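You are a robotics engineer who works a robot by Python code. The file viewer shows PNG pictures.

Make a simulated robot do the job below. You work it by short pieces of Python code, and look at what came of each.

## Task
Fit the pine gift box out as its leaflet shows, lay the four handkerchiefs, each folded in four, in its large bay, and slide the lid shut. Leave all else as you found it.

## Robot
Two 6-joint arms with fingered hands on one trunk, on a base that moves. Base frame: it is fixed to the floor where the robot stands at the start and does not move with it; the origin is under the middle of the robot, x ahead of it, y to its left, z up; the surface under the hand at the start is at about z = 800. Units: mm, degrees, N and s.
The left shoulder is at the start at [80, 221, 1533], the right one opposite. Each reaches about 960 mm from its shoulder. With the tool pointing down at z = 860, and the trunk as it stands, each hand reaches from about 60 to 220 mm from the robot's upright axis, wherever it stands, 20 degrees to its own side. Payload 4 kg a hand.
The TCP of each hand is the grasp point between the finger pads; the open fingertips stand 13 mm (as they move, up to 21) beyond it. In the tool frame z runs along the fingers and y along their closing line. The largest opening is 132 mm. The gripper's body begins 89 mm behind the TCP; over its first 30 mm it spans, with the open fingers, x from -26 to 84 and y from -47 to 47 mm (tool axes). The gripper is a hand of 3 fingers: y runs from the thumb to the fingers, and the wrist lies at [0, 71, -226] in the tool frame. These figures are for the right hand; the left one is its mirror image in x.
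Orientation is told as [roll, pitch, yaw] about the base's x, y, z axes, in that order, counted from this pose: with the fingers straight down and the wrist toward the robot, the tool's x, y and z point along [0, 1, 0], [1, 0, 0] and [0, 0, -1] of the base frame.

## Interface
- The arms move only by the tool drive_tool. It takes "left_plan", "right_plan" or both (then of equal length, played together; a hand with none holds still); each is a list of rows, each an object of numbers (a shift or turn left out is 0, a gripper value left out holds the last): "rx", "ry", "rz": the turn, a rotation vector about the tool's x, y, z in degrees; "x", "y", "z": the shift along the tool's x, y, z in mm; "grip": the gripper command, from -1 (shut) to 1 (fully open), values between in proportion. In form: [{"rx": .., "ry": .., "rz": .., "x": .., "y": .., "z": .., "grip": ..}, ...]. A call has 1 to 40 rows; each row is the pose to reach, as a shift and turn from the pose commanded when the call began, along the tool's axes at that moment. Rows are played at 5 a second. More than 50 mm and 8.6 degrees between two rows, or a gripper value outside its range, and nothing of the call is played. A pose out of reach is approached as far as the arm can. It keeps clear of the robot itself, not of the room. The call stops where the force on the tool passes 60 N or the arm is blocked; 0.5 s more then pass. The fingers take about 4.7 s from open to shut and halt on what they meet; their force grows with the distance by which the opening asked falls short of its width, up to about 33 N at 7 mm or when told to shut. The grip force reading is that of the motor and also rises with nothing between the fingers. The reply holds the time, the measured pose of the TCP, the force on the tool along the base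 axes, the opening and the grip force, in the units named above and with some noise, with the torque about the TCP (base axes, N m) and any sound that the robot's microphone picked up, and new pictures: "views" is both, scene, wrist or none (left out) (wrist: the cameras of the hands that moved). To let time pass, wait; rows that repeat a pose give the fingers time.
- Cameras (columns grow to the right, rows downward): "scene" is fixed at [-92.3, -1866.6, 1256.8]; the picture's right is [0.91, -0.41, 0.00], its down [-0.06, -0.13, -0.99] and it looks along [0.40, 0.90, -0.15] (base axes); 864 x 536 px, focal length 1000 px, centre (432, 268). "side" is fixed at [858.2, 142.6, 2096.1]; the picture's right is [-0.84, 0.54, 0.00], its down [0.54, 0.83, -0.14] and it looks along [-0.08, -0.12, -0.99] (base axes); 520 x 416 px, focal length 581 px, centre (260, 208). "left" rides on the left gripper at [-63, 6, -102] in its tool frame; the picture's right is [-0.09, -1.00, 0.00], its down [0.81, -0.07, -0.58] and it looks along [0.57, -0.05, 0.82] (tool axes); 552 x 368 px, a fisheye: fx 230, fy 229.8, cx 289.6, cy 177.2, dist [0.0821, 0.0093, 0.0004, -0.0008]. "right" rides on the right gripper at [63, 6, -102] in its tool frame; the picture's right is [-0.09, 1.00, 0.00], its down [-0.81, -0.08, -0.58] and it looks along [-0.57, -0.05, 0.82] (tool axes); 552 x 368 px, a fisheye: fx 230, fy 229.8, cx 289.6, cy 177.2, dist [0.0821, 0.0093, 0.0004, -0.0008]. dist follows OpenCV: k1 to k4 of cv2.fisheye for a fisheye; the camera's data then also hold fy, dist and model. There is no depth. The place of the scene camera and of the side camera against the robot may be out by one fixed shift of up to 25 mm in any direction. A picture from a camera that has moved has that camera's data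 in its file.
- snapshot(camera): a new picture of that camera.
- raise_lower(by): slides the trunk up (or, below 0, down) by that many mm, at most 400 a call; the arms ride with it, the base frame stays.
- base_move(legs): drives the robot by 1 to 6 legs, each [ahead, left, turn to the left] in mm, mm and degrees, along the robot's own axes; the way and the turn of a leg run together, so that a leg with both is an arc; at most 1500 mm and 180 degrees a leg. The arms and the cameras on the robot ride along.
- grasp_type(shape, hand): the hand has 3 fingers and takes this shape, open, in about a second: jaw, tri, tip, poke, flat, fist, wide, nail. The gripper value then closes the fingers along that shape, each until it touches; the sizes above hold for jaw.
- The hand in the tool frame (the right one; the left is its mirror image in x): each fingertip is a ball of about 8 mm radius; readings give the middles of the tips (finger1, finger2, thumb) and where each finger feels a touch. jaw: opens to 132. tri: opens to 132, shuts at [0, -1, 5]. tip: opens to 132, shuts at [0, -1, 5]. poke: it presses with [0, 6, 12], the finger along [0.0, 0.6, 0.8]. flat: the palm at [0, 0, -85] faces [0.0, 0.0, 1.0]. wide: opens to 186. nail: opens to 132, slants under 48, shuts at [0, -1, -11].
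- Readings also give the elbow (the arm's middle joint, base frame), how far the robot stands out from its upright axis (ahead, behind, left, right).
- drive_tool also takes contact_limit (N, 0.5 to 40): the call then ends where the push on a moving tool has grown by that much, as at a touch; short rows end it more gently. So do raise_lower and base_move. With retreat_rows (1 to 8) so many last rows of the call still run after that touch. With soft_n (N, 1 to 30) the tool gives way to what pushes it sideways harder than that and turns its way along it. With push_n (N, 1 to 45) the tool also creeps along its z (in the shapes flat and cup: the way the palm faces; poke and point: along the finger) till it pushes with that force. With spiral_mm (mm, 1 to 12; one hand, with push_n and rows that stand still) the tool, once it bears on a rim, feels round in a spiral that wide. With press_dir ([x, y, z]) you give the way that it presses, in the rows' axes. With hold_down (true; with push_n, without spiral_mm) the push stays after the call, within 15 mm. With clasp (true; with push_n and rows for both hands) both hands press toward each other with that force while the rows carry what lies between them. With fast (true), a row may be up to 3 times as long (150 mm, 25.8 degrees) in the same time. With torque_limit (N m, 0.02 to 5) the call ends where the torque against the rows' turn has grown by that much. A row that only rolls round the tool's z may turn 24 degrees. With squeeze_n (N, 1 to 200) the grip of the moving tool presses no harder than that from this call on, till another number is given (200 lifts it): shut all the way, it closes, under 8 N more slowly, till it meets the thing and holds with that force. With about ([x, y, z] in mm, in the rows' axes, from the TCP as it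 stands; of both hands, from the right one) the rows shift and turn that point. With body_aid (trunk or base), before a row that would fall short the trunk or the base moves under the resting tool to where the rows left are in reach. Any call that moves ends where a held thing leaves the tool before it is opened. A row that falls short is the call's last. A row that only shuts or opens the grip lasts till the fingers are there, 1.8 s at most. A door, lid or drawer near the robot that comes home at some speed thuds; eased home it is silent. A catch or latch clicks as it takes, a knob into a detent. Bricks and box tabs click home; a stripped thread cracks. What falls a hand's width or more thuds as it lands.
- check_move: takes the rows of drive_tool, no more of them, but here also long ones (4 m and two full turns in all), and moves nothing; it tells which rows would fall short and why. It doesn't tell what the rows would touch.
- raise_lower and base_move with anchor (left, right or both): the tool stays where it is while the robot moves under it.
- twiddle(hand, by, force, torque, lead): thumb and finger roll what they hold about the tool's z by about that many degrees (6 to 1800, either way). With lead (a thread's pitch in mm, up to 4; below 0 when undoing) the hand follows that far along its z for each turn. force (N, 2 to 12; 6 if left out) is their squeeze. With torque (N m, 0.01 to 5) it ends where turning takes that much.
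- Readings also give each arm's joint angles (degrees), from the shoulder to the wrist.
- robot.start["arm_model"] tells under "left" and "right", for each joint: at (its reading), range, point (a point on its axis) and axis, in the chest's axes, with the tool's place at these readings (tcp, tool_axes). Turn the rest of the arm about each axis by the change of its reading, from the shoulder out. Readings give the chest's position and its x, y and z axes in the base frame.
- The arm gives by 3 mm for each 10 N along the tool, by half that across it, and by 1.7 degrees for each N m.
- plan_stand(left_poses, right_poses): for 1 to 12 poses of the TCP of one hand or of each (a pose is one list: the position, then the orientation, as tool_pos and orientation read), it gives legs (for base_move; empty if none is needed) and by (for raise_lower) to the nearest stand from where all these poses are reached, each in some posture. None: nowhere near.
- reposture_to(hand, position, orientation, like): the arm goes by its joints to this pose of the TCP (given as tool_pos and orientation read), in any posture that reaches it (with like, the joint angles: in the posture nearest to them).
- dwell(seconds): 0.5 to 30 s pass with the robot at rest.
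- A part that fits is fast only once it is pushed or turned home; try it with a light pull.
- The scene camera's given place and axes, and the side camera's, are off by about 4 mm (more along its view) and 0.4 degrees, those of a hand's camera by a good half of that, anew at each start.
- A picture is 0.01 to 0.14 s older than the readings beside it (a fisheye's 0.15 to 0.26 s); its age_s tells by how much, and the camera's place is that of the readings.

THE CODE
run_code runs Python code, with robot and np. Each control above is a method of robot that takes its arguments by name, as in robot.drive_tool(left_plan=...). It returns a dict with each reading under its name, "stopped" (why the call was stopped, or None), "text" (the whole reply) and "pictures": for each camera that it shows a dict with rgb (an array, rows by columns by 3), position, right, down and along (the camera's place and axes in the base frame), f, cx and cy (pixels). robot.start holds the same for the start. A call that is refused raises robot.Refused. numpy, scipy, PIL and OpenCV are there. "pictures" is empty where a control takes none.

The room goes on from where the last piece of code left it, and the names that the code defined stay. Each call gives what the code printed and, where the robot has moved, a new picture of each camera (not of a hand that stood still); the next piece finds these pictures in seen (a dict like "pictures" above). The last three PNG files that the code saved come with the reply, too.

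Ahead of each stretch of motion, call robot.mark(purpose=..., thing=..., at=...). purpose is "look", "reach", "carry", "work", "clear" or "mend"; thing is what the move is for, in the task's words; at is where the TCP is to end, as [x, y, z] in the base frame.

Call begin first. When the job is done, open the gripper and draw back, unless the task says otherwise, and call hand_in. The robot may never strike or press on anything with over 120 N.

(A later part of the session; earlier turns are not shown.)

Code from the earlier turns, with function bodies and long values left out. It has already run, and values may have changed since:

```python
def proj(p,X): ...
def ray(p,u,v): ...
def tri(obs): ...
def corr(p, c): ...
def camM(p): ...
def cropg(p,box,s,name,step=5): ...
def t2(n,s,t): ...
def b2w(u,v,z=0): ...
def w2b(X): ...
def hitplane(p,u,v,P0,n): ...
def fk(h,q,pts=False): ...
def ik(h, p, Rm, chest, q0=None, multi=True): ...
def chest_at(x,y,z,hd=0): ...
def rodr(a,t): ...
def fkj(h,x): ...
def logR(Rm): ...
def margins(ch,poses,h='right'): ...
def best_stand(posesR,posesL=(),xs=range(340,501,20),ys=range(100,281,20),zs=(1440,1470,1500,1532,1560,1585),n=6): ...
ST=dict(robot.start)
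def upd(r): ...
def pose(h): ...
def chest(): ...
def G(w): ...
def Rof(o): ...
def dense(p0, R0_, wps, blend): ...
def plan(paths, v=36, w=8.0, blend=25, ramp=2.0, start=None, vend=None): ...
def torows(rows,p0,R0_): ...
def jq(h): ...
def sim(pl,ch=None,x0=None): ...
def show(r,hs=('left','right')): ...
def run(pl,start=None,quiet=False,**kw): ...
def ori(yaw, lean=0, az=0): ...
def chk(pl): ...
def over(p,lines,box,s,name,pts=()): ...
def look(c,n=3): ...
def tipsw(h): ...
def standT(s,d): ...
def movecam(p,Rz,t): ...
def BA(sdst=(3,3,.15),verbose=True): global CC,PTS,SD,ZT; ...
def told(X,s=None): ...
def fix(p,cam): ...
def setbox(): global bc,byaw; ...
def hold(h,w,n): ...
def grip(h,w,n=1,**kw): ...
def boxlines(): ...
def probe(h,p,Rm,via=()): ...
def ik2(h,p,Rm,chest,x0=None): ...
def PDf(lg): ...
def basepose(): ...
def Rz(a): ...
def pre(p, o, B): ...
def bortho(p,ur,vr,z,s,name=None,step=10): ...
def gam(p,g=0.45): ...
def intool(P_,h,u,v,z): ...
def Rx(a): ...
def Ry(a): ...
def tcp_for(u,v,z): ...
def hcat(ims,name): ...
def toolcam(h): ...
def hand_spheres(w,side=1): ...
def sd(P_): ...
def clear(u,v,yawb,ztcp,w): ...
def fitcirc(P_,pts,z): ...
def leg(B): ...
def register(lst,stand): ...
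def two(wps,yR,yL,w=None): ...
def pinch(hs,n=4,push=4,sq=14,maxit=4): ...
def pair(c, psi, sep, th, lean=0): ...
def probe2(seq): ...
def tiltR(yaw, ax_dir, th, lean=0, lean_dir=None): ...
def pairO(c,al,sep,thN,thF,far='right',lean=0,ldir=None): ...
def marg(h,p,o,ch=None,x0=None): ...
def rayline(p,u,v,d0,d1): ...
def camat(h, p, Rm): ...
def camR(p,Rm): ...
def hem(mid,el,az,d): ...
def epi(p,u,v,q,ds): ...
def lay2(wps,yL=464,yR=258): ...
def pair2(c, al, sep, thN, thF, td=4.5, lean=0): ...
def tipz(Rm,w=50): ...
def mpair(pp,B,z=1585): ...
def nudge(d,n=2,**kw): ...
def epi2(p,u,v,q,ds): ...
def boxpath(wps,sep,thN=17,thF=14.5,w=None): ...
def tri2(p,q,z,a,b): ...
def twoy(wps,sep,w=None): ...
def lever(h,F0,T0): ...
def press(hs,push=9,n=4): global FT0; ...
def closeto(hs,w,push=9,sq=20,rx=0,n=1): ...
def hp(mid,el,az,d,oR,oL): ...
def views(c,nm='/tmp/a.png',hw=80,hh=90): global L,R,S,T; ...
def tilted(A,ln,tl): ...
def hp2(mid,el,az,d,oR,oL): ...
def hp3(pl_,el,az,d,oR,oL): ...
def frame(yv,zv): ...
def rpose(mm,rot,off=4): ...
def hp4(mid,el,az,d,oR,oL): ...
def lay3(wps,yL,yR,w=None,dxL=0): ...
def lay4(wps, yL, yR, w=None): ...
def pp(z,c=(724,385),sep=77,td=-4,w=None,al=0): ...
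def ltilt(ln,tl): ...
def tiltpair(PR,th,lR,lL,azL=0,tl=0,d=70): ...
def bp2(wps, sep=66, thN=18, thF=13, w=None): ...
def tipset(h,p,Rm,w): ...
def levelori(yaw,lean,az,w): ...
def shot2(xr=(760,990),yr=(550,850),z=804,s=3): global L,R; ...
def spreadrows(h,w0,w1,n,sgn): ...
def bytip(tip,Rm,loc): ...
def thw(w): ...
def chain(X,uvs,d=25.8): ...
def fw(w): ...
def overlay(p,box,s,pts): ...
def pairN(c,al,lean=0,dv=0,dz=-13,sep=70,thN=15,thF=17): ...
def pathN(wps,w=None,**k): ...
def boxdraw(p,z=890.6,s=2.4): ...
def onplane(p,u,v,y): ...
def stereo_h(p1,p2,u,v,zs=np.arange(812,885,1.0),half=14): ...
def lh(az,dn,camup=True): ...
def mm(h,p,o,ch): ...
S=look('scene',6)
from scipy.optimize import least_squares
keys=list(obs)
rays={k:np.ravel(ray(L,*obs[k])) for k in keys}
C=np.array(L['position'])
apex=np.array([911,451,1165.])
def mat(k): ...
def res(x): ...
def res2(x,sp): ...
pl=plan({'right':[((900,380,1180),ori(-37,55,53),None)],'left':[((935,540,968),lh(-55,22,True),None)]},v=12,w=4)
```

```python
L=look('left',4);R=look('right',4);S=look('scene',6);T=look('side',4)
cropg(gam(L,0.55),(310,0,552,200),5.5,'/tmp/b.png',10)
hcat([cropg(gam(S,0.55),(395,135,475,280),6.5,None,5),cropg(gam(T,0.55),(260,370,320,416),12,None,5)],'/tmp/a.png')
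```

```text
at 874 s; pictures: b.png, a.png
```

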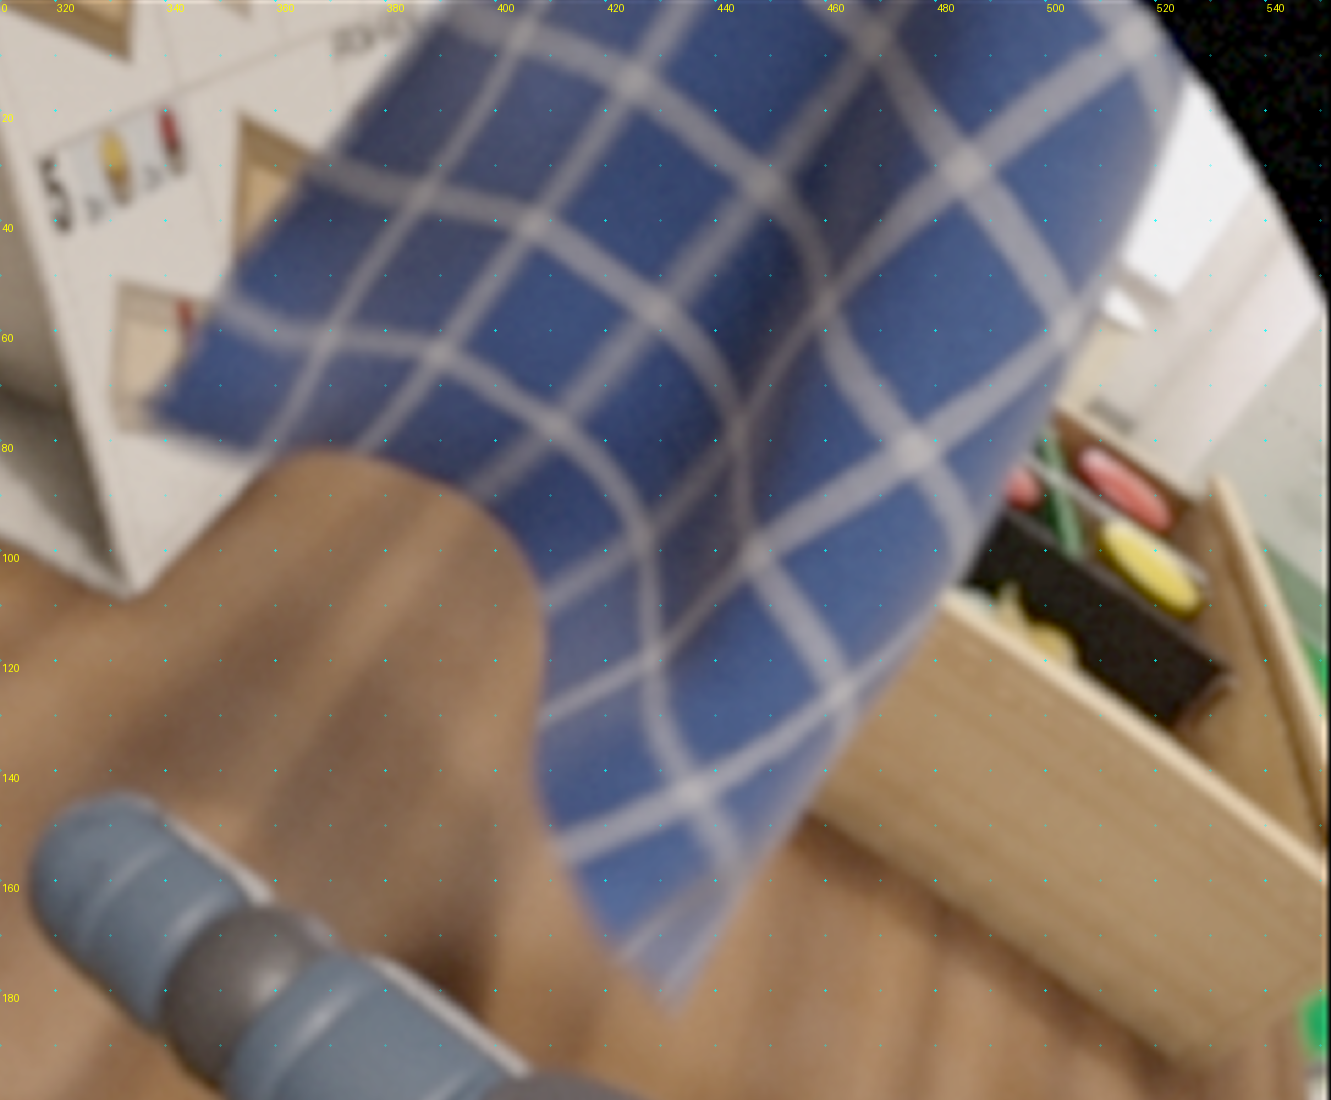

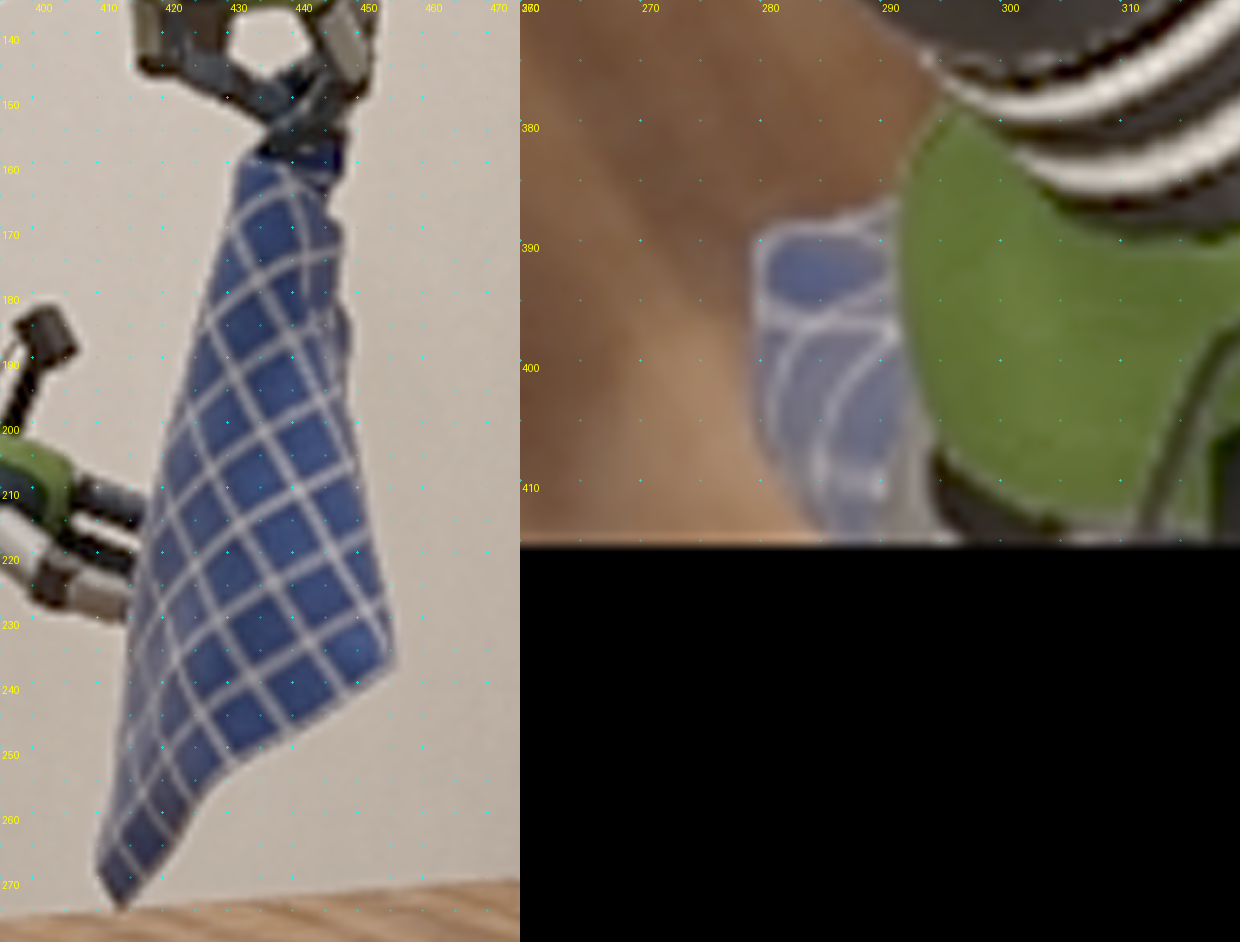

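```python
Q,e=tri([(S,413.5,274),(L,432,183)]); print(Q,e)
print(tri([(S,455.5,237),(R,345,249),(T,279.5,389)]))
obs={(0,0):(432,183),(1,0):(422,173),(2,0):(412,155),(3,0):(409,131),(4,0):(409,110),(5,0):(396,91),(6,0):(375,81),(7,0):(359,81),(8,0):(338,75),
(1,1):(443,157),(2,1):(435,144),(3,1):(428.5,120),(4,1):(427,97),(5,1):(411,77),(6,1):(390,64),(7,1):(370,61),(8,1):(350,55),
(2,2):(463,126),(3,2):(447,101),(4,2):(445,77),(5,2):(430,56),(6,2):(407,41),(7,2):(388,35),(8,2):(367,29),
(3,3):(476,82),(4,3):(460,55),(5,3):(449,34),(6,3):(425,15),(7,3):(405,6),(3,4):(503,59),(4,4):(485,30),(5,4):(468,7),(4,5):(516,6)}
keys=list(obs); rays={k:np.ravel(ray(L,*obs[k])) for k in keys}; C=np.array(L['position']); pR,RR=pose('right'); apex=pR+RR@[-10,0,10]
print(apex)
def res3(x):
    sp=x[-3]; P={k:C+rays[k]*x[i] for i,k in enumerate(keys)}; e=[]
    m=lambda k: np.array(k,float)*sp
    for k in keys:
        for d in ((1,0),(0,1),(1,1),(1,-1)):
            k2=(k[0]+d[0],k[1]+d[1])
            if k2 in P: e.append((np.linalg.norm(P[k]-P[k2])-np.linalg.norm(m(k)-m(k2)))*(1 if 0 in d else .4))
        e.append(0.3*(np.linalg.norm(P[k]-apex)-np.linalg.norm(m(k)-x[-2:])))
    e.append(2*(np.linalg.norm(P[(0,0)]-Q)))
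    return np.array(e)
for d0 in (200,240,280):
    s=least_squares(res3,np.r_[np.full(len(keys),d0),29,220,220]); 
    print(round(s.cost,1),s.x[-3:])
    PP={k:C+rays[k]*s.x[i] for i,k in enumerate(keys)}
    print([np.round(PP[(i,0)]).tolist() for i in range(9)]); print([np.round(PP[(8,j)]).tolist() for j in range(3)],[np.round(PP[(7,j)]).tolist() for j in range(3)])
print(proj(S,PP[(8,0)]),proj(R,PP[(8,0)]),proj(T,PP[(8,0)]))
cropg(gam(R,0.55),(240,110,380,290),5,'/tmp/a.png',5)
```

```text
[833.92 395.56 877.47] [array([-1.9,  0.2]), array([-2.6, -3.3])]
(array([914.21, 311.64, 974.08]), [array([-0.2,  0.2]), array([-0.1,  4. ]), array([-0.8,  3. ])])
[ 900.88  382.06 1165.47]
95.2 [ 27.93 180.53 231.86]
[[830.0, 397.0, 877.0], [849.0, 410.0, 893.0], [871.0, 415.0, 910.0], [885.0, 391.0, 915.0], [896.0, 367.0, 923.0], [919.0, 355.0, 929.0], [944.0, 369.0, 935.0], [954.0, 393.0, 940.0], [970.0, 413.0, 948.0]]
[[970.0, 413.0, 948.0], [963.0, 418.0, 974.0], [956.0, 415.0, 1000.0]] [[954.0, 393.0, 940.0], [950.0, 395.0, 966.0], [944.0, 391.0, 995.0]]
128.9 [ 27.99 177.41 233.1 ]
[[830.0, 398.0, 877.0], [849.0, 410.0, 893.0], [871.0, 415.0, 910.0], [885.0, 391.0, 916.0], [896.0, 367.0, 923.0], [919.0, 355.0, 929.0], [944.0, 367.0, 934.0], [955.0, 391.0, 938.0], [972.0, 410.0, 945.0]]
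[[972.0, 410.0, 945.0], [965.0, 413.0, 972.0], [965.0, 386.0, 990.0]] [[955.0, 391.0, 938.0], [950.0, 393.0, 965.0], [943.0, 394.0, 996.0]]
128.9 [ 27.99 177.4  233.13]
[[830.0, 398.0, 877.0], [849.0, 410.0, 893.0], [871.0, 415.0, 910.0], [885.0, 391.0, 916.0], [896.0, 367.0, 923.0], [919.0, 355.0, 929.0], [944.0, 367.0, 934.0], [955.0, 390.0, 938.0], [972.0, 410.0, 945.0]]
[[972.0, 410.0, 945.0], [965.0, 413.0, 972.0], [965.0, 386.0, 990.0]] [[955.0, 390.0, 938.0], [950.0, 393.0, 965.0], [943.0, 394.0, 996.0]]
[459.24 243.23] [325.57 180.82] [281.44 451.75]
at 874 s; pictures: a.png
```

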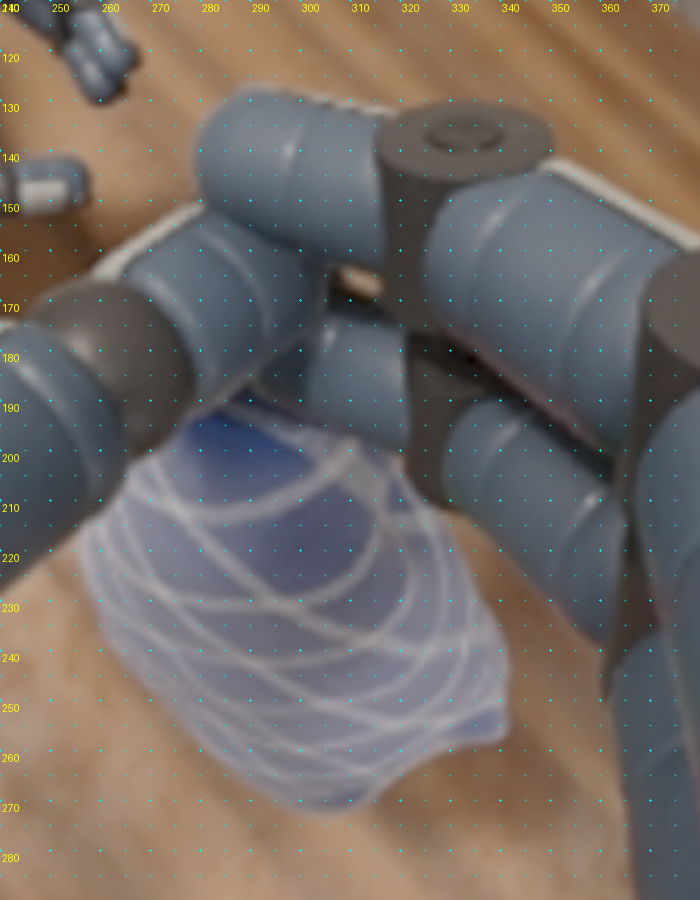

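```python
w=rays[(8,0)]
for t in range(190,290,10):
    P=C+w*t; print(t,np.round(P),round(np.linalg.norm(P-apex)),np.round(proj(S,P)))
def res4(x):
    e=list(res3(x)); 
    P={k:C+rays[k]*x[i] for i,k in enumerate(keys)}
    for i in range(3,9):
        u,v=np.ravel(proj(S,P[(i,0)])); e.append(3*max(0,v-(252-(u-430)*0.6))); e.append(3*max(0,u-453))
    return np.array(e)
rng=np.random.default_rng(0); sols=[]
for it in range(25):
    s=least_squares(res4,np.r_[rng.uniform(200,270)+rng.normal(0,20,len(keys)),29,205,205]); sols.append((s.cost,s.x))
sols.sort(key=lambda a:a[0])
for c_,x in sols[:4]:
    PP={k:C+rays[k]*x[i] for i,k in enumerate(keys)}
    print(round(c_,1),x[-3:],[np.round(PP[(i,0)]).tolist() for i in range(9)]); print([np.round(PP[(8,j)]).tolist() for j in range(3)],[np.round(PP[(7,j)]).tolist() for j in range(3)])
```

```text
190 [957. 448. 969.] 215 [448. 233.]
200 [960. 440. 964.] 218 [450. 235.]
210 [963. 432. 959.] 221 [453. 237.]
220 [966. 424. 954.] 225 [455. 239.]
230 [969. 416. 949.] 229 [457. 242.]
240 [972. 408. 944.] 234 [460. 244.]
250 [975. 400. 939.] 239 [462. 246.]
260 [978. 391. 934.] 244 [465. 248.]
270 [982. 383. 929.] 250 [467. 251.]
280 [985. 375. 924.] 256 [470. 253.]
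213.3 [ 25.76 177.75 219.55] [[830.0, 398.0, 878.0], [850.0, 412.0, 894.0], [871.0, 417.0, 911.0], [886.0, 411.0, 929.0], [896.0, 389.0, 936.0], [917.0, 389.0, 947.0], [937.0, 401.0, 953.0], [946.0, 423.0, 958.0], [959.0, 443.0, 966.0]]
[[959.0, 443.0, 966.0], [963.0, 418.0, 974.0], [959.0, 404.0, 997.0]] [[946.0, 423.0, 958.0], [942.0, 429.0, 982.0], [938.0, 417.0, 1003.0]]
235.6 [ 25.9  178.52 220.26] [[830.0, 398.0, 878.0], [850.0, 412.0, 894.0], [871.0, 416.0, 911.0], [886.0, 410.0, 929.0], [896.0, 389.0, 936.0], [917.0, 389.0, 947.0], [937.0, 403.0, 954.0], [945.0, 427.0, 960.0], [957.0, 449.0, 969.0]]
[[957.0, 449.0, 969.0], [959.0, 427.0, 979.0], [953.0, 425.0, 1004.0]] [[945.0, 427.0, 960.0], [947.0, 407.0, 972.0], [941.0, 403.0, 999.0]]
283.6 [ 25.95 185.37 217.59] [[830.0, 398.0, 878.0], [850.0, 412.0, 894.0], [871.0, 417.0, 911.0], [887.0, 417.0, 934.0], [896.0, 395.0, 940.0], [915.0, 407.0, 957.0], [938.0, 400.0, 952.0], [947.0, 421.0, 957.0], [960.0, 441.0, 965.0]]
[[960.0, 441.0, 965.0], [953.0, 446.0, 988.0], [946.0, 447.0, 1011.0]] [[947.0, 421.0, 957.0], [943.0, 424.0, 980.0], [937.0, 422.0, 1005.0]]
287.7 [ 25.86 175.94 220.94] [[830.0, 398.0, 878.0], [850.0, 412.0, 894.0], [871.0, 417.0, 911.0], [886.0, 411.0, 929.0], [896.0, 389.0, 936.0], [916.0, 389.0, 947.0], [937.0, 402.0, 953.0], [946.0, 423.0, 958.0], [959.0, 443.0, 966.0]]
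[[959.0, 443.0, 966.0], [962.0, 419.0, 975.0], [958.0, 409.0, 998.0]] [[946.0, 423.0, 958.0], [949.0, 399.0, 968.0], [944.0, 387.0, 993.0]]
at 874 s; pictures: none, as the robot has not moved
```

```python
p=(955,430,972)
for cu in (True,False):
    for dn in (0,10,20,35):
        print(cu,dn,[(az,mm('left',p,lh(az,dn,cu),chest())) for az in (-70,-80,-90,-100,-110,-120)])
x,m=ik2('left',np.array(p,float),lh(-110,10,False),chest(),None); print(np.round(x),m,jq('left'))
```

```text
True 0 [(-70, -99), (-80, -99), (-90, -99), (-100, -99), (-110, -99), (-120, -99)]
True 10 [(-70, 7), (-80, 4), (-90, -99), (-100, -99), (-110, -99), (-120, -99)]
True 20 [(-70, 8), (-80, 2), (-90, 0), (-100, -99), (-110, -99), (-120, -99)]
True 35 [(-70, 7), (-80, 1), (-90, -4), (-100, -6), (-110, -1), (-120, -99)]
False 0 [(-70, -69), (-80, -59), (-90, 36), (-100, 20), (-110, -99), (-120, -99)]
False 10 [(-70, -61), (-80, -51), (-90, 27), (-100, 28), (-110, 31), (-120, -99)]
False 20 [(-70, -43), (-80, -38), (-90, 18), (-100, 20), (-110, 24), (-120, 29)]
False 35 [(-70, 12), (-80, -11), (-90, -22), (-100, 9), (-110, 15), (-120, 21)]
[  4.  19.  35.  93. -72. 138.] 30.93976393293466 [  20.6   -1.1   70.8   63.3 -108.6  -14.3]
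at 874 s; pictures: none, as the robot has not moved
```

```python
L1=L; robot.mark(purpose='reach',thing='blue handkerchief, second corner',at=[953,432,975])
oL=lh(-74,15,True)
pl=plan({'left':[((944,492,986),oL,34)]},v=16,w=5)
if chk(pl):
    r=run(pl)
    L=look('left',4);S=look('scene',4)
    cropg(gam(L,0.55),(230,0,500,230),5,'/tmp/b.png',10)
```

```text
left 7 rows; margins [4, 3, 1, -1, -3, -4, -4] end [  12.   12.   52.   61. -117.  -27.] max dj 4
left hand would fall short: row 6, 7 (row 6: joint 5 at its end (1 is at the shoulder); short by 7.0 mm and 3.0 degrees; the last pose is in reach with the trunk moved by -550.0 mm; with body_aid the robot looks for a place from which the rows are in reach)
at 874 s; pictures: scene, side
```

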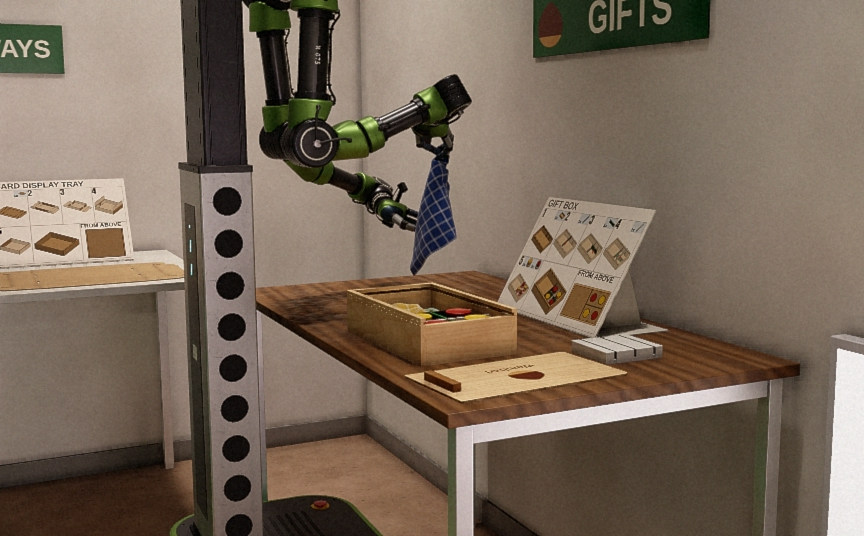

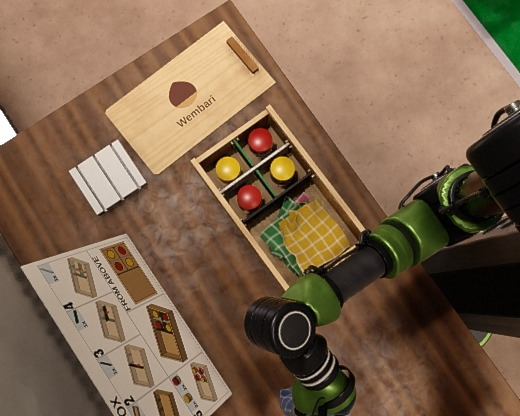

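```python
oL=lh(-65,15,True)
pl=plan({'left':[((946,488,985),oL,34)]},v=16,w=5)
if chk(pl):
    r=run(pl)
    L=look('left',4);S=look('scene',4)
    cropg(gam(L,0.55),(230,0,500,230),5,'/tmp/b.png',10)
```

```text
left 6 rows; margins [5, 4, 4, 3, 3, 2] end [  13.    6.   60.   67. -111.  -21.] max dj 3
every row is in reach
t 875.7 stopped: None
  left [945.6, 488.2, 984.7] [-75.1, -0.1, 24.7] F [1.1, -1.3, -4.9] T [-0.65, -0.08, -0.1] w 32.0 gf 0.1
   | left joints allow a turn about the tool's z of: [150.0, -190.0]
   | stops so far: 1
at 876 s; pictures: scene, left, side, b.png
```

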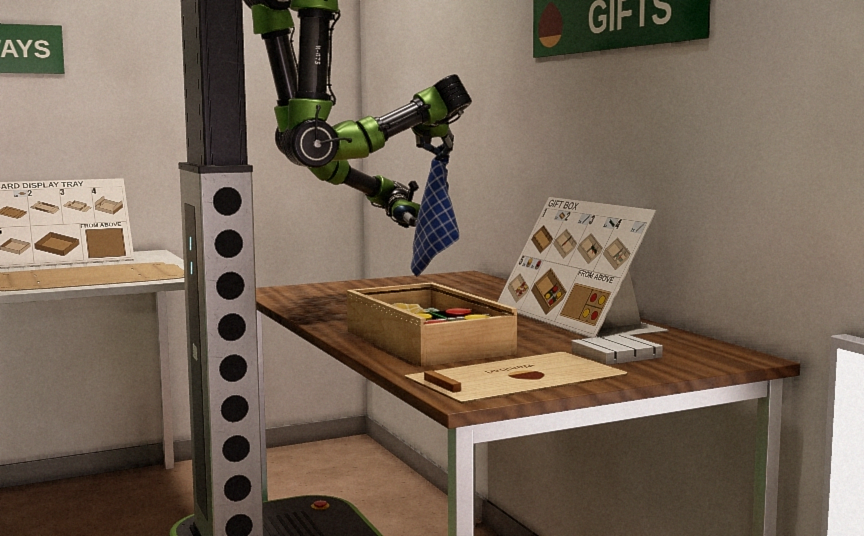

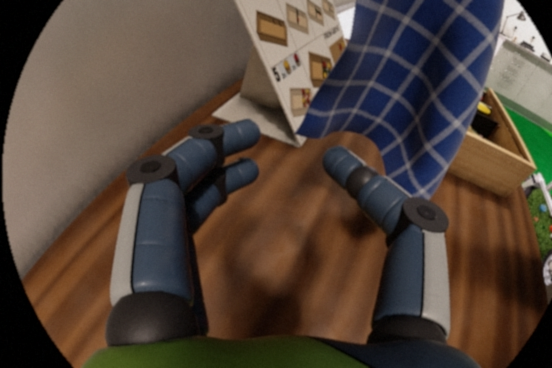

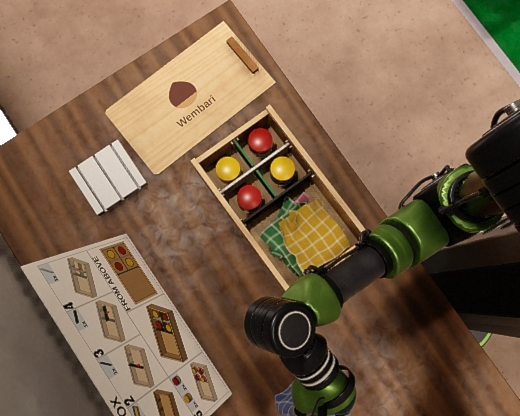

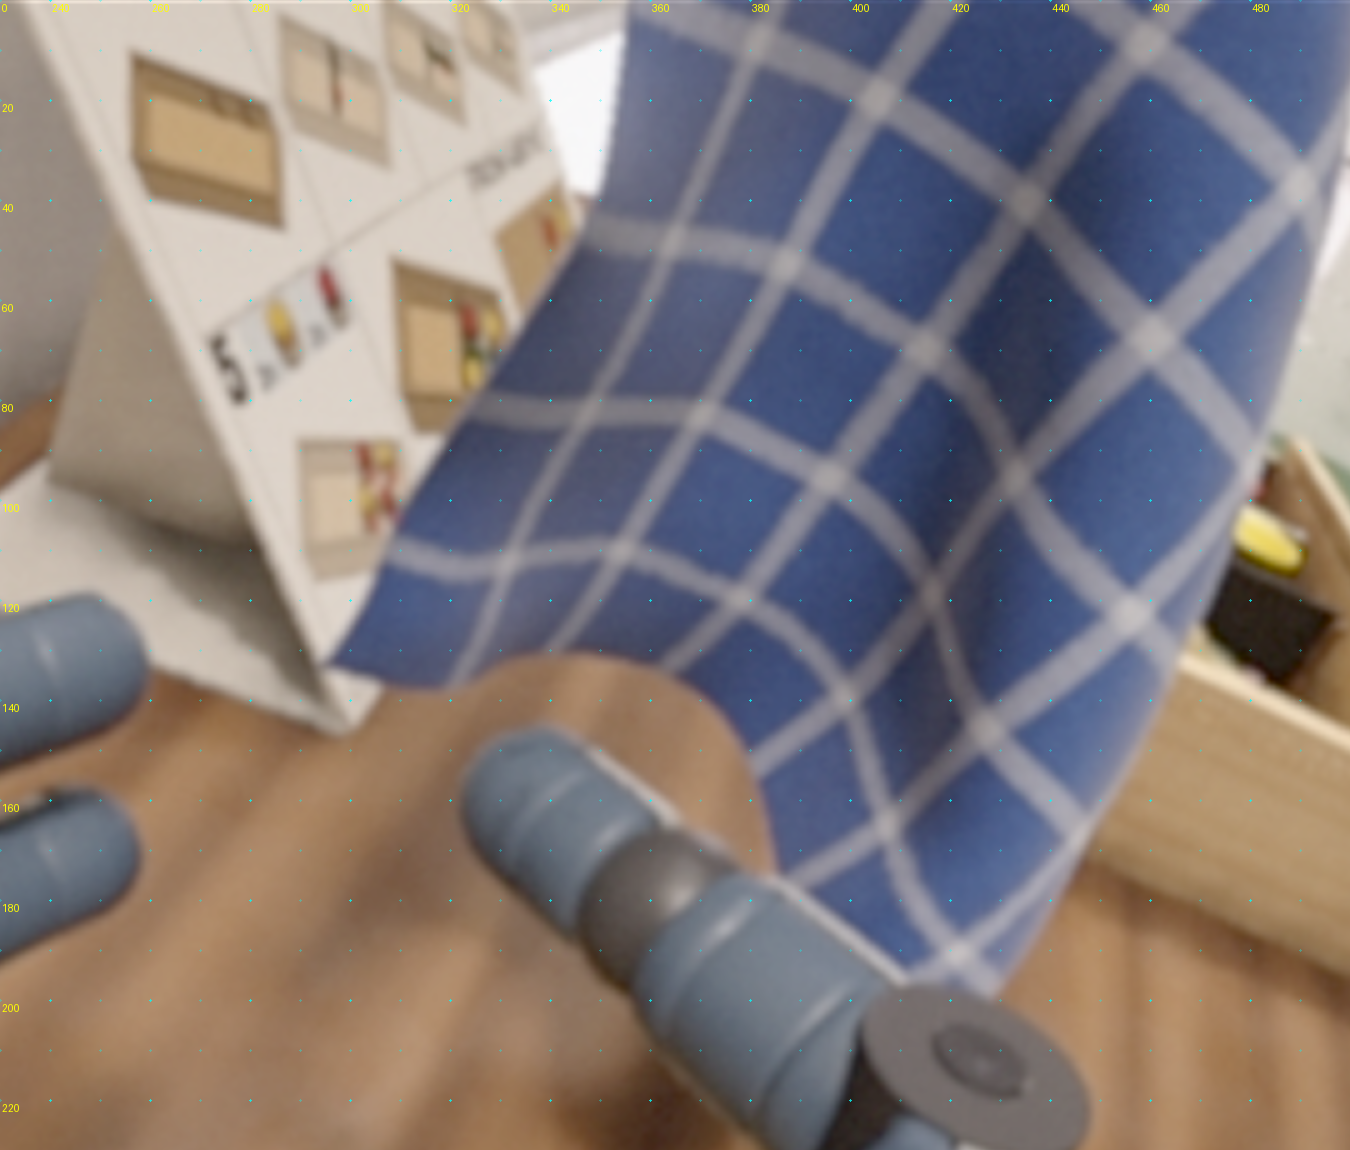

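```python
obs2={(8,0):(296,132),(7,0):(322,137),(6,0):(341,130),(5,0):(363,133),(4,0):(381,153),(8,1):(308,110),(7,1):(332,112),(6,1):(354,110),(5,1):(378,120),(4,1):(399,140),(3,1):(407.5,166),(2,1):(421.5,191),
(8,2):(324,81),(7,2):(348,82),(6,2):(371,83),(5,2):(396,95),(4,2):(417,118),(3,2):(427,146),(7,3):(364,47),(6,3):(388,52),(5,3):(415,69),(4,3):(433,95),(3,3):(456,123),(5,4):(435,40),(4,4):(460,68),(4,5):(490,37)}
X={}
for k in obs2:
    X[k],e=tri([(L1,*obs[k]),(L,*obs2[k])]); print(k,np.round(X[k],1),e[1],round(np.linalg.norm(X[k]-apex)))
print([round(np.linalg.norm(X[(i,1)]-X[(i+1,1)]),1) for i in range(2,8)],[round(np.linalg.norm(X[(6,j)]-X[(6,j+1)]),1) for j in range(3)])
```

```text
(8, 0) [962.9 434.9 960.7] [1.  0.1] 220
(7, 0) [943.2 434.5 964.5] [ 0. -0.] 212
(6, 0) [935.1 408.8 957.5] [-1.   0.2] 212
(5, 0) [917.2 376.2 940.6] [-0.5  0.1] 226
(4, 0) [895.6 395.1 940.3] [-1.   0.3] 226
(8, 1) [958.2 431.2 980.6] [ 0.2 -0. ] 200
(7, 1) [943.9 418.3 977.3] [-0.4  0.1] 196
(6, 1) [930.3 400.5 975. ] [-0.5  0.1] 194
(5, 1) [909.3 393.2 970. ] [-0.5  0.1] 196
(4, 1) [888.2 403.9 966.2] [-0.9  0.3] 201
(3, 1) [877.6 425.6 961. ] [-2.4  1. ] 210
(2, 1) [863.8 441.9 957. ] [-4.1  1.8] 220
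(8, 2) [ 951.1  431.  1005.7] [-0.  0.] 174
(7, 2) [ 939.   412.3 1001.8] [-0.2  0. ] 171
(6, 2) [925.  395.9 999.2] [-1.2  0.5] 169
(5, 2) [903.3 384.8 992.7] [-0.6  0.3] 173
(4, 2) [884.3 405.8 990.9] [-1.2  0.6] 177
(3, 2) [874.9 430.2 986.1] [-2.9  1.4] 188
(7, 3) [ 936.3  402.2 1025.7] [-0.6  0.3] 146
(6, 3) [ 920.7  390.9 1024. ] [-1.3  0.9] 143
(5, 3) [ 897.7  383.4 1017.1] [-1.   0.7] 148
(4, 3) [ 884.   415.5 1014.9] [-1.5  1. ] 155
(3, 3) [ 865.9  427.8 1008.5] [-2.4  1.5] 167
(5, 4) [ 894.7  401.  1044.6] [-1.1  1. ] 123
(4, 4) [ 879.6  426.8 1039.9] [-1.4  1.1] 135
(4, 5) [ 870.   418.8 1060.8] [-0.8  0.9] 115
[np.float64(21.7), np.float64(24.7), np.float64(24.0), np.float64(22.8), np.float64(22.5), np.float64(19.6)] [np.float64(19.9), np.float64(25.2), np.float64(25.6)]
at 876 s; pictures: none, as the robot has not moved
```

```python
oL=lh(-78,15,True); tip=np.array([951,425,975.]); tcp=bytip(tip,oL,(0,0,4.5)); print(tcp)
pl=plan({'left':[(tcp-oL[:,2]*25+oL[:,1]*3,lh(-73,15,True),40),(tcp,oL,40)]},v=14,w=4,blend=10)
if chk(pl):
    r=run(pl)
    L2=L; L=look('left',4);S=look('scene',4)
    cropg(gam(L,0.55),(200,30,440,260),5,'/tmp/b.png',10)
```

```text
[950.1  429.25 976.16]
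left 7 rows; margins [2, 2, 2, 1, 2, 2, 2] end [   3.   16.   44.   63. -111.  -28.] max dj 4
every row is in reach
t 877.9 stopped: None
  left [950.4, 428.3, 976.3] [-75.2, 0.0, 12.3] F [1.0, -1.1, -4.9] T [-0.71, 0.09, -0.11] w 37.8 gf 0.0
   | left joints allow a turn about the tool's z of: [160.0, -190.0]
   | stops so far: 1
at 879 s; pictures: scene, left, side, b.png
```

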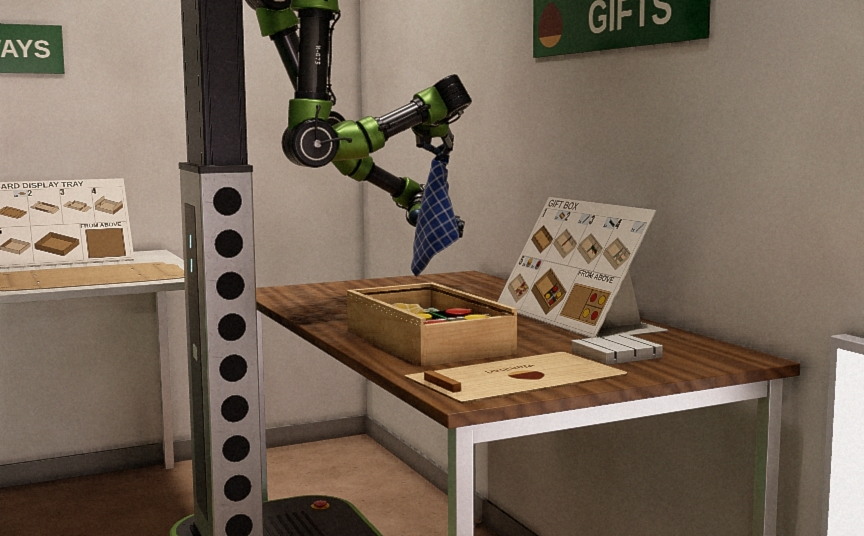

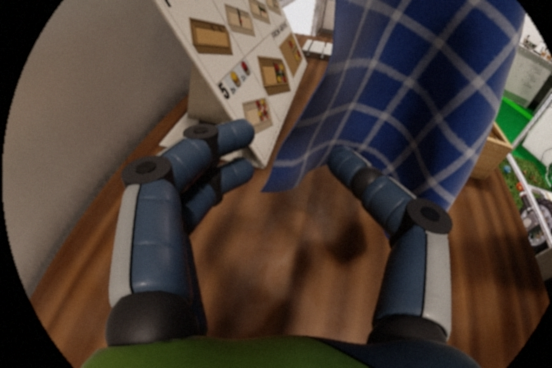

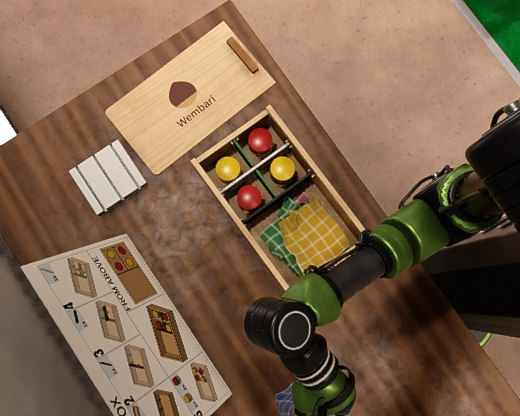

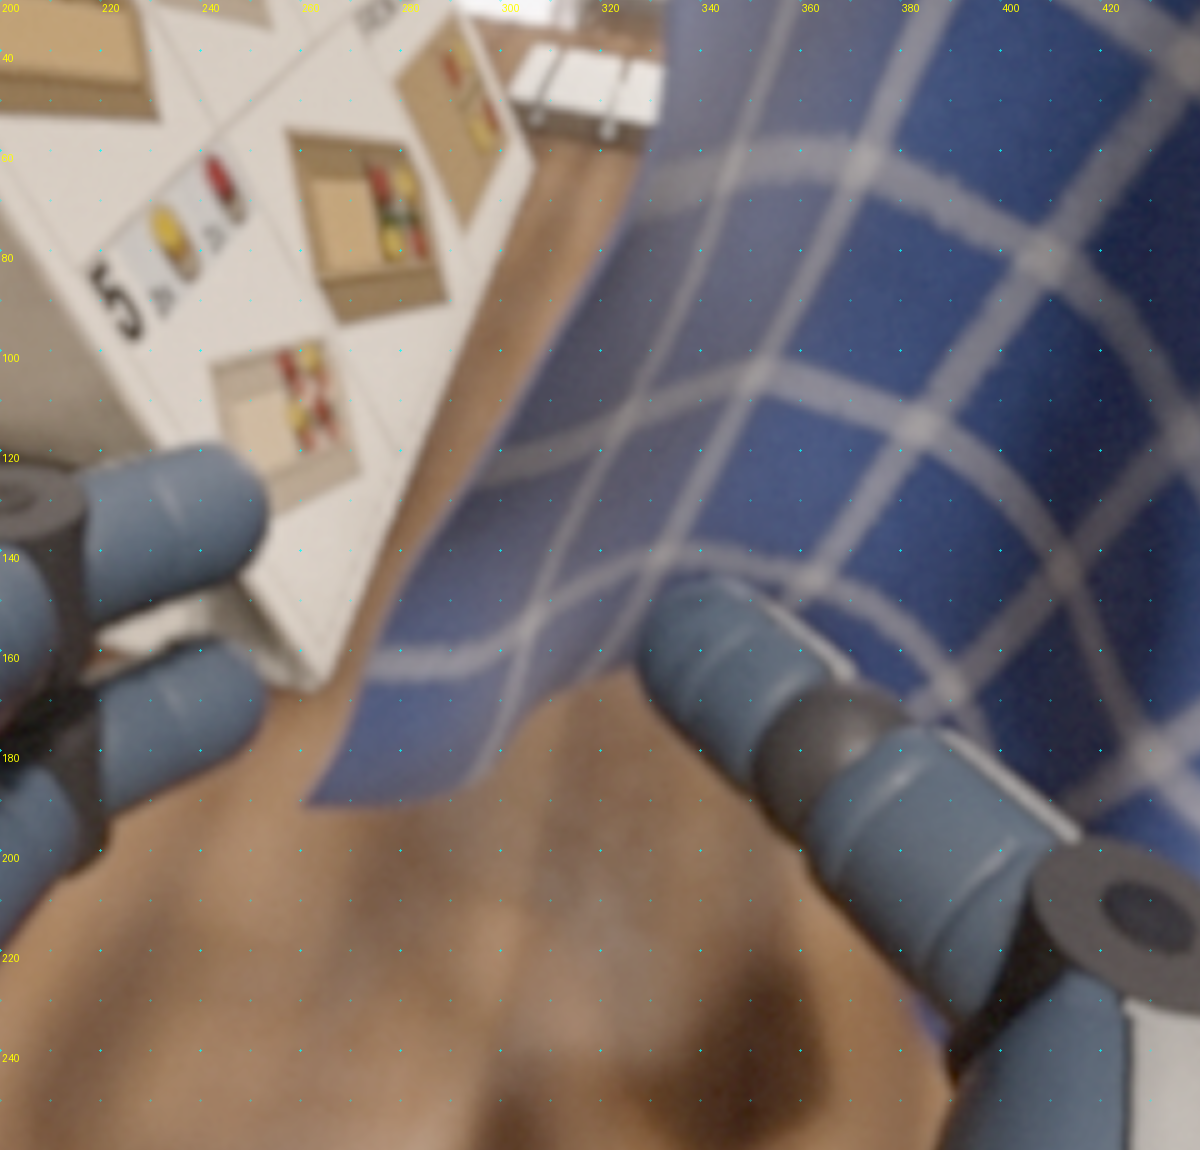

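```python
obs3={(8,0):(261,191),(7,0):(295,186),(8,1):(274,163),(7,1):(305,156),(6,1):(333,141),(8,2):(294,124),(7,2):(325,114),(6,2):(352,105),(6,0):(319,165)}
pL,RL=pose('left')
for k in obs3:
    Xk,e=tri([(L1,*obs[k]),(L2,*obs2[k]),(L,*obs3[k])]); Xk2,e2=tri([(L2,*obs2[k]),(L,*obs3[k])]); print(k,np.round(Xk,1),'tool',np.round(RL.T@(Xk-pL),1),np.round(RL.T@(Xk2-pL),1),e[2])
print(ST['left_fingertips'])
```

```text
(8, 0) [960.5 442.8 966.1] tool [13. 13. -9.] [ 10.5  13.3 -12.8] [ 2.  -0.8]
(7, 0) [944.4 431.6 962.3] tool [14.7 -5.2 -0.8] [15.9 -5.1  0.9] [ 1.8 -0.1]
(8, 1) [956.  438.8 984.7] tool [ -5.8   7.7 -10.9] [ -7.7   7.7 -14.5] [ 1.1 -0.8]
(7, 1) [942.9 424.7 980.5] tool [-4.6 -8.1  0.8] [-6.  -7.7 -2.3] [ 1.5 -0.9]
(6, 1) [930.1 402.4 975.9] tool [ -5.  -25.4  20.4] [ -5.4 -25.4  19.7] [ 0.  -0.1]
(8, 2) [ 949.4  437.6 1008.2] tool [-28.5   1.  -17.1] [-29.6   1.1 -20.4] [ 0.6 -0.7]
(7, 2) [ 938.2  418.  1003.7] tool [-28.4 -14.2   0.2] [-29.1 -13.7  -2.4] [ 1.  -0.9]
(6, 2) [925.  396.5 999.4] tool [-28.9 -31.6  18.9] [-29.  -32.   19.5] [ 0.2 -0.2]
(6, 0) [935.2 406.2 956.2] tool [ 14.7 -19.6  22.9] [ 15.3 -20.4  24.5] [-1.   0.6]
[[-11.9, 28.0, 6.4], [12.5, 27.6, 4.5], [-0.3, -29.5, 4.0]]
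at 879 s; pictures: none, as the robot has not moved
```

```python
robot.mark(purpose='work',thing='blue handkerchief, second corner',at=[949,434,978])
r=upd(robot.drive_tool(left_plan=[{'z':-3,'y':-1,'grip':-1},{'z':-6,'y':-2,'grip':-1},{'z':-6,'y':-2,'grip':-1},{'z':-6,'y':-2,'grip':-1}],squeeze_n=22)); show(r,['left']); print(r['left_fingertips'],r.get('left_touch'))
L=look('left',4)
cropg(gam(L,0.55),(200,30,440,260),5,'/tmp/b.png',10)
```

```text
t 879.9 stopped: None
  left [947.2, 434.2, 978.7] [-75.2, 0.0, 12.3] F [0.9, -1.3, -4.8] T [-0.69, 0.08, -0.12] w 0.0 gf 0.1
   | left_mean force: [0.83, -1.28, -4.83]
   | right_mean force: [0.14, -3.2, -4.25]
   | left joints allow a turn about the tool's z of: [160.0, -190.0]
   | stops so far: 1
[[-12.3, 8.1, 6.5], [12.4, 9.7, 6.2], [-0.1, -8.4, 5.2]] None
at 881 s; pictures: scene, left, side, b.png
```

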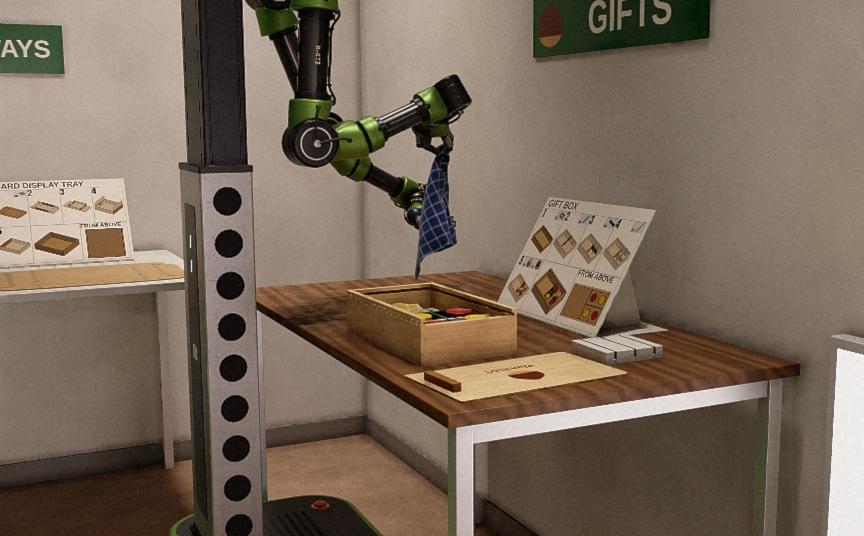

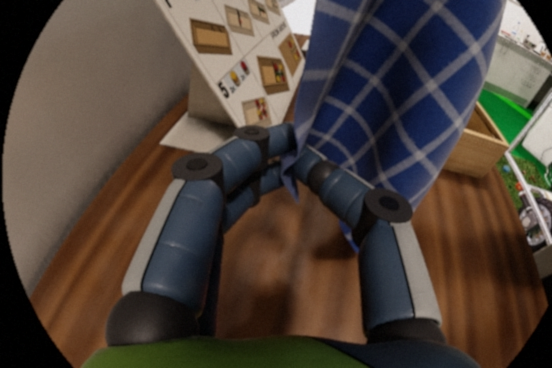

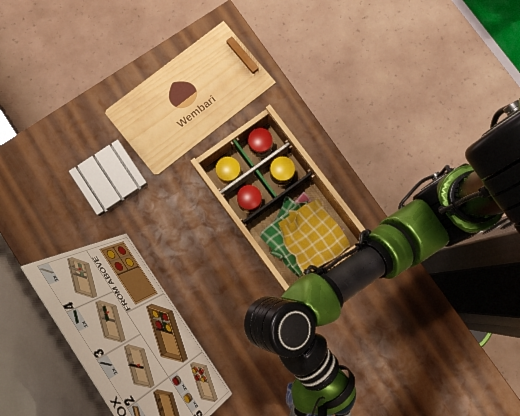

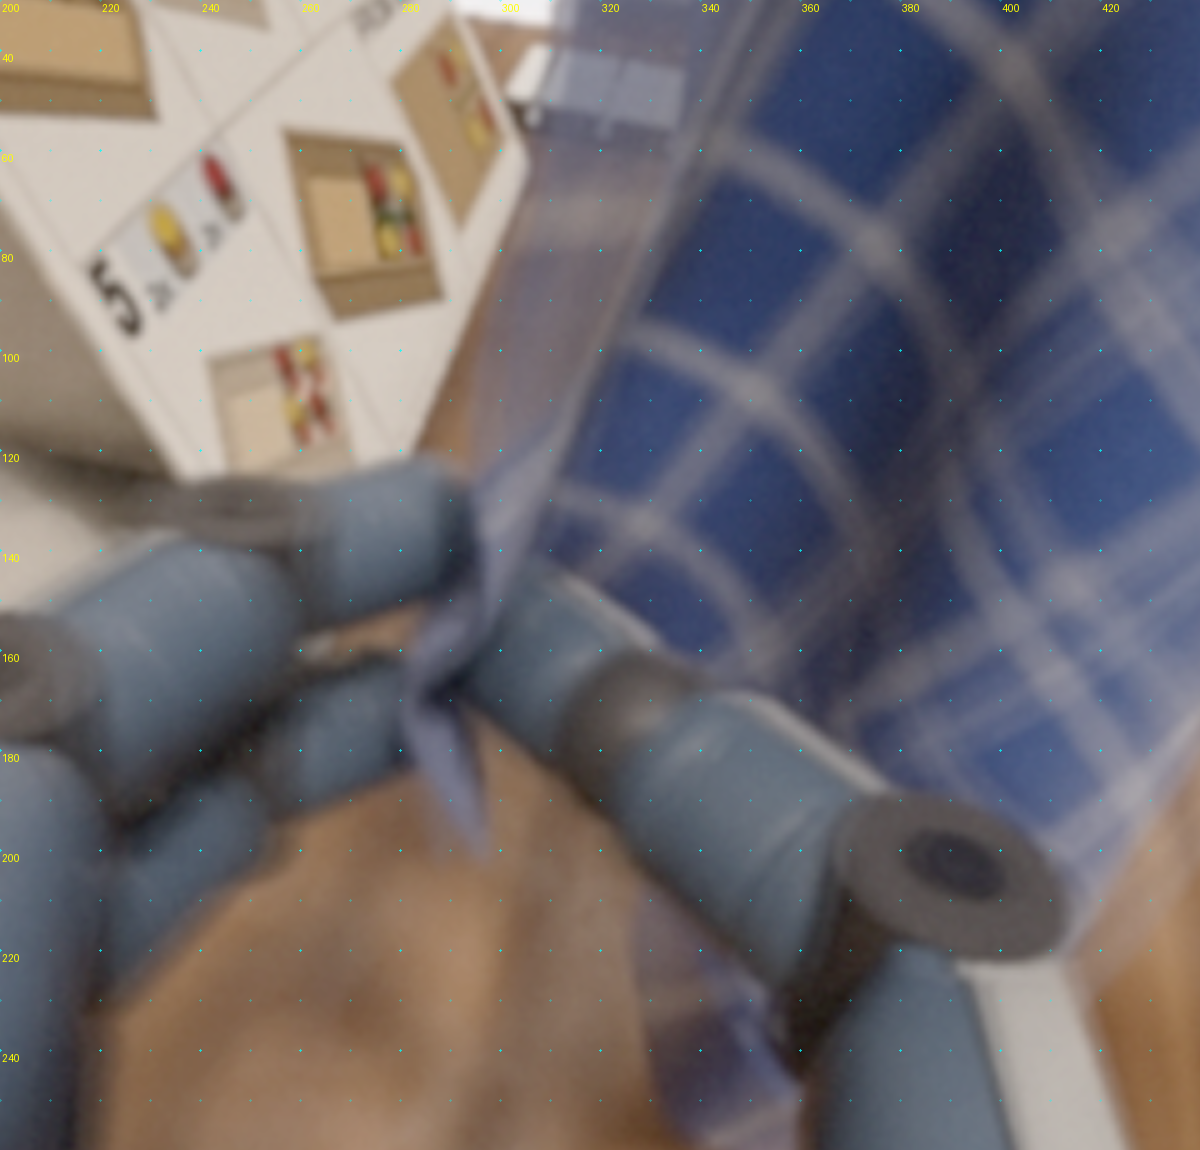

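```python
r=upd(robot.dwell(seconds=0.5)); show(r); print(r['left_fingertips'],r.get('left_touch'),r['right_fingertips'])
L=look('left',4); S=look('scene',6)
hcat([cropg(gam(L,0.55),(200,30,440,260),4,None,10),cropg(gam(S,0.55),(395,135,475,280),6.3,None,5)],'/tmp/b.png')
```

```text
t 884.5 stopped: None
  left [947.2, 434.2, 978.7] [-75.2, 0.1, 12.3] F [0.9, -1.3, -4.5] T [-0.68, 0.09, -0.12] w 0.0 gf 22.6
  right [899.7, 380.0, 1179.2] [55.0, 0.0, -37.0] F [0.2, -3.2, -4.4] T [0.67, -0.24, 0.16] w 0.0 gf 20.4
   | left_mean force: [0.79, -1.3, -4.63]
   | right_mean force: [0.21, -3.21, -4.42]
   | stops so far: 1
[[-11.8, 3.4, 6.6], [11.5, 6.1, 5.9], [0.3, -4.6, 5.2]] None [[11.5, 1.5, 3.4], [-12.0, 3.0, 5.1], [-0.2, -2.9, 2.2]]
at 885 s; pictures: scene, side, b.png
```

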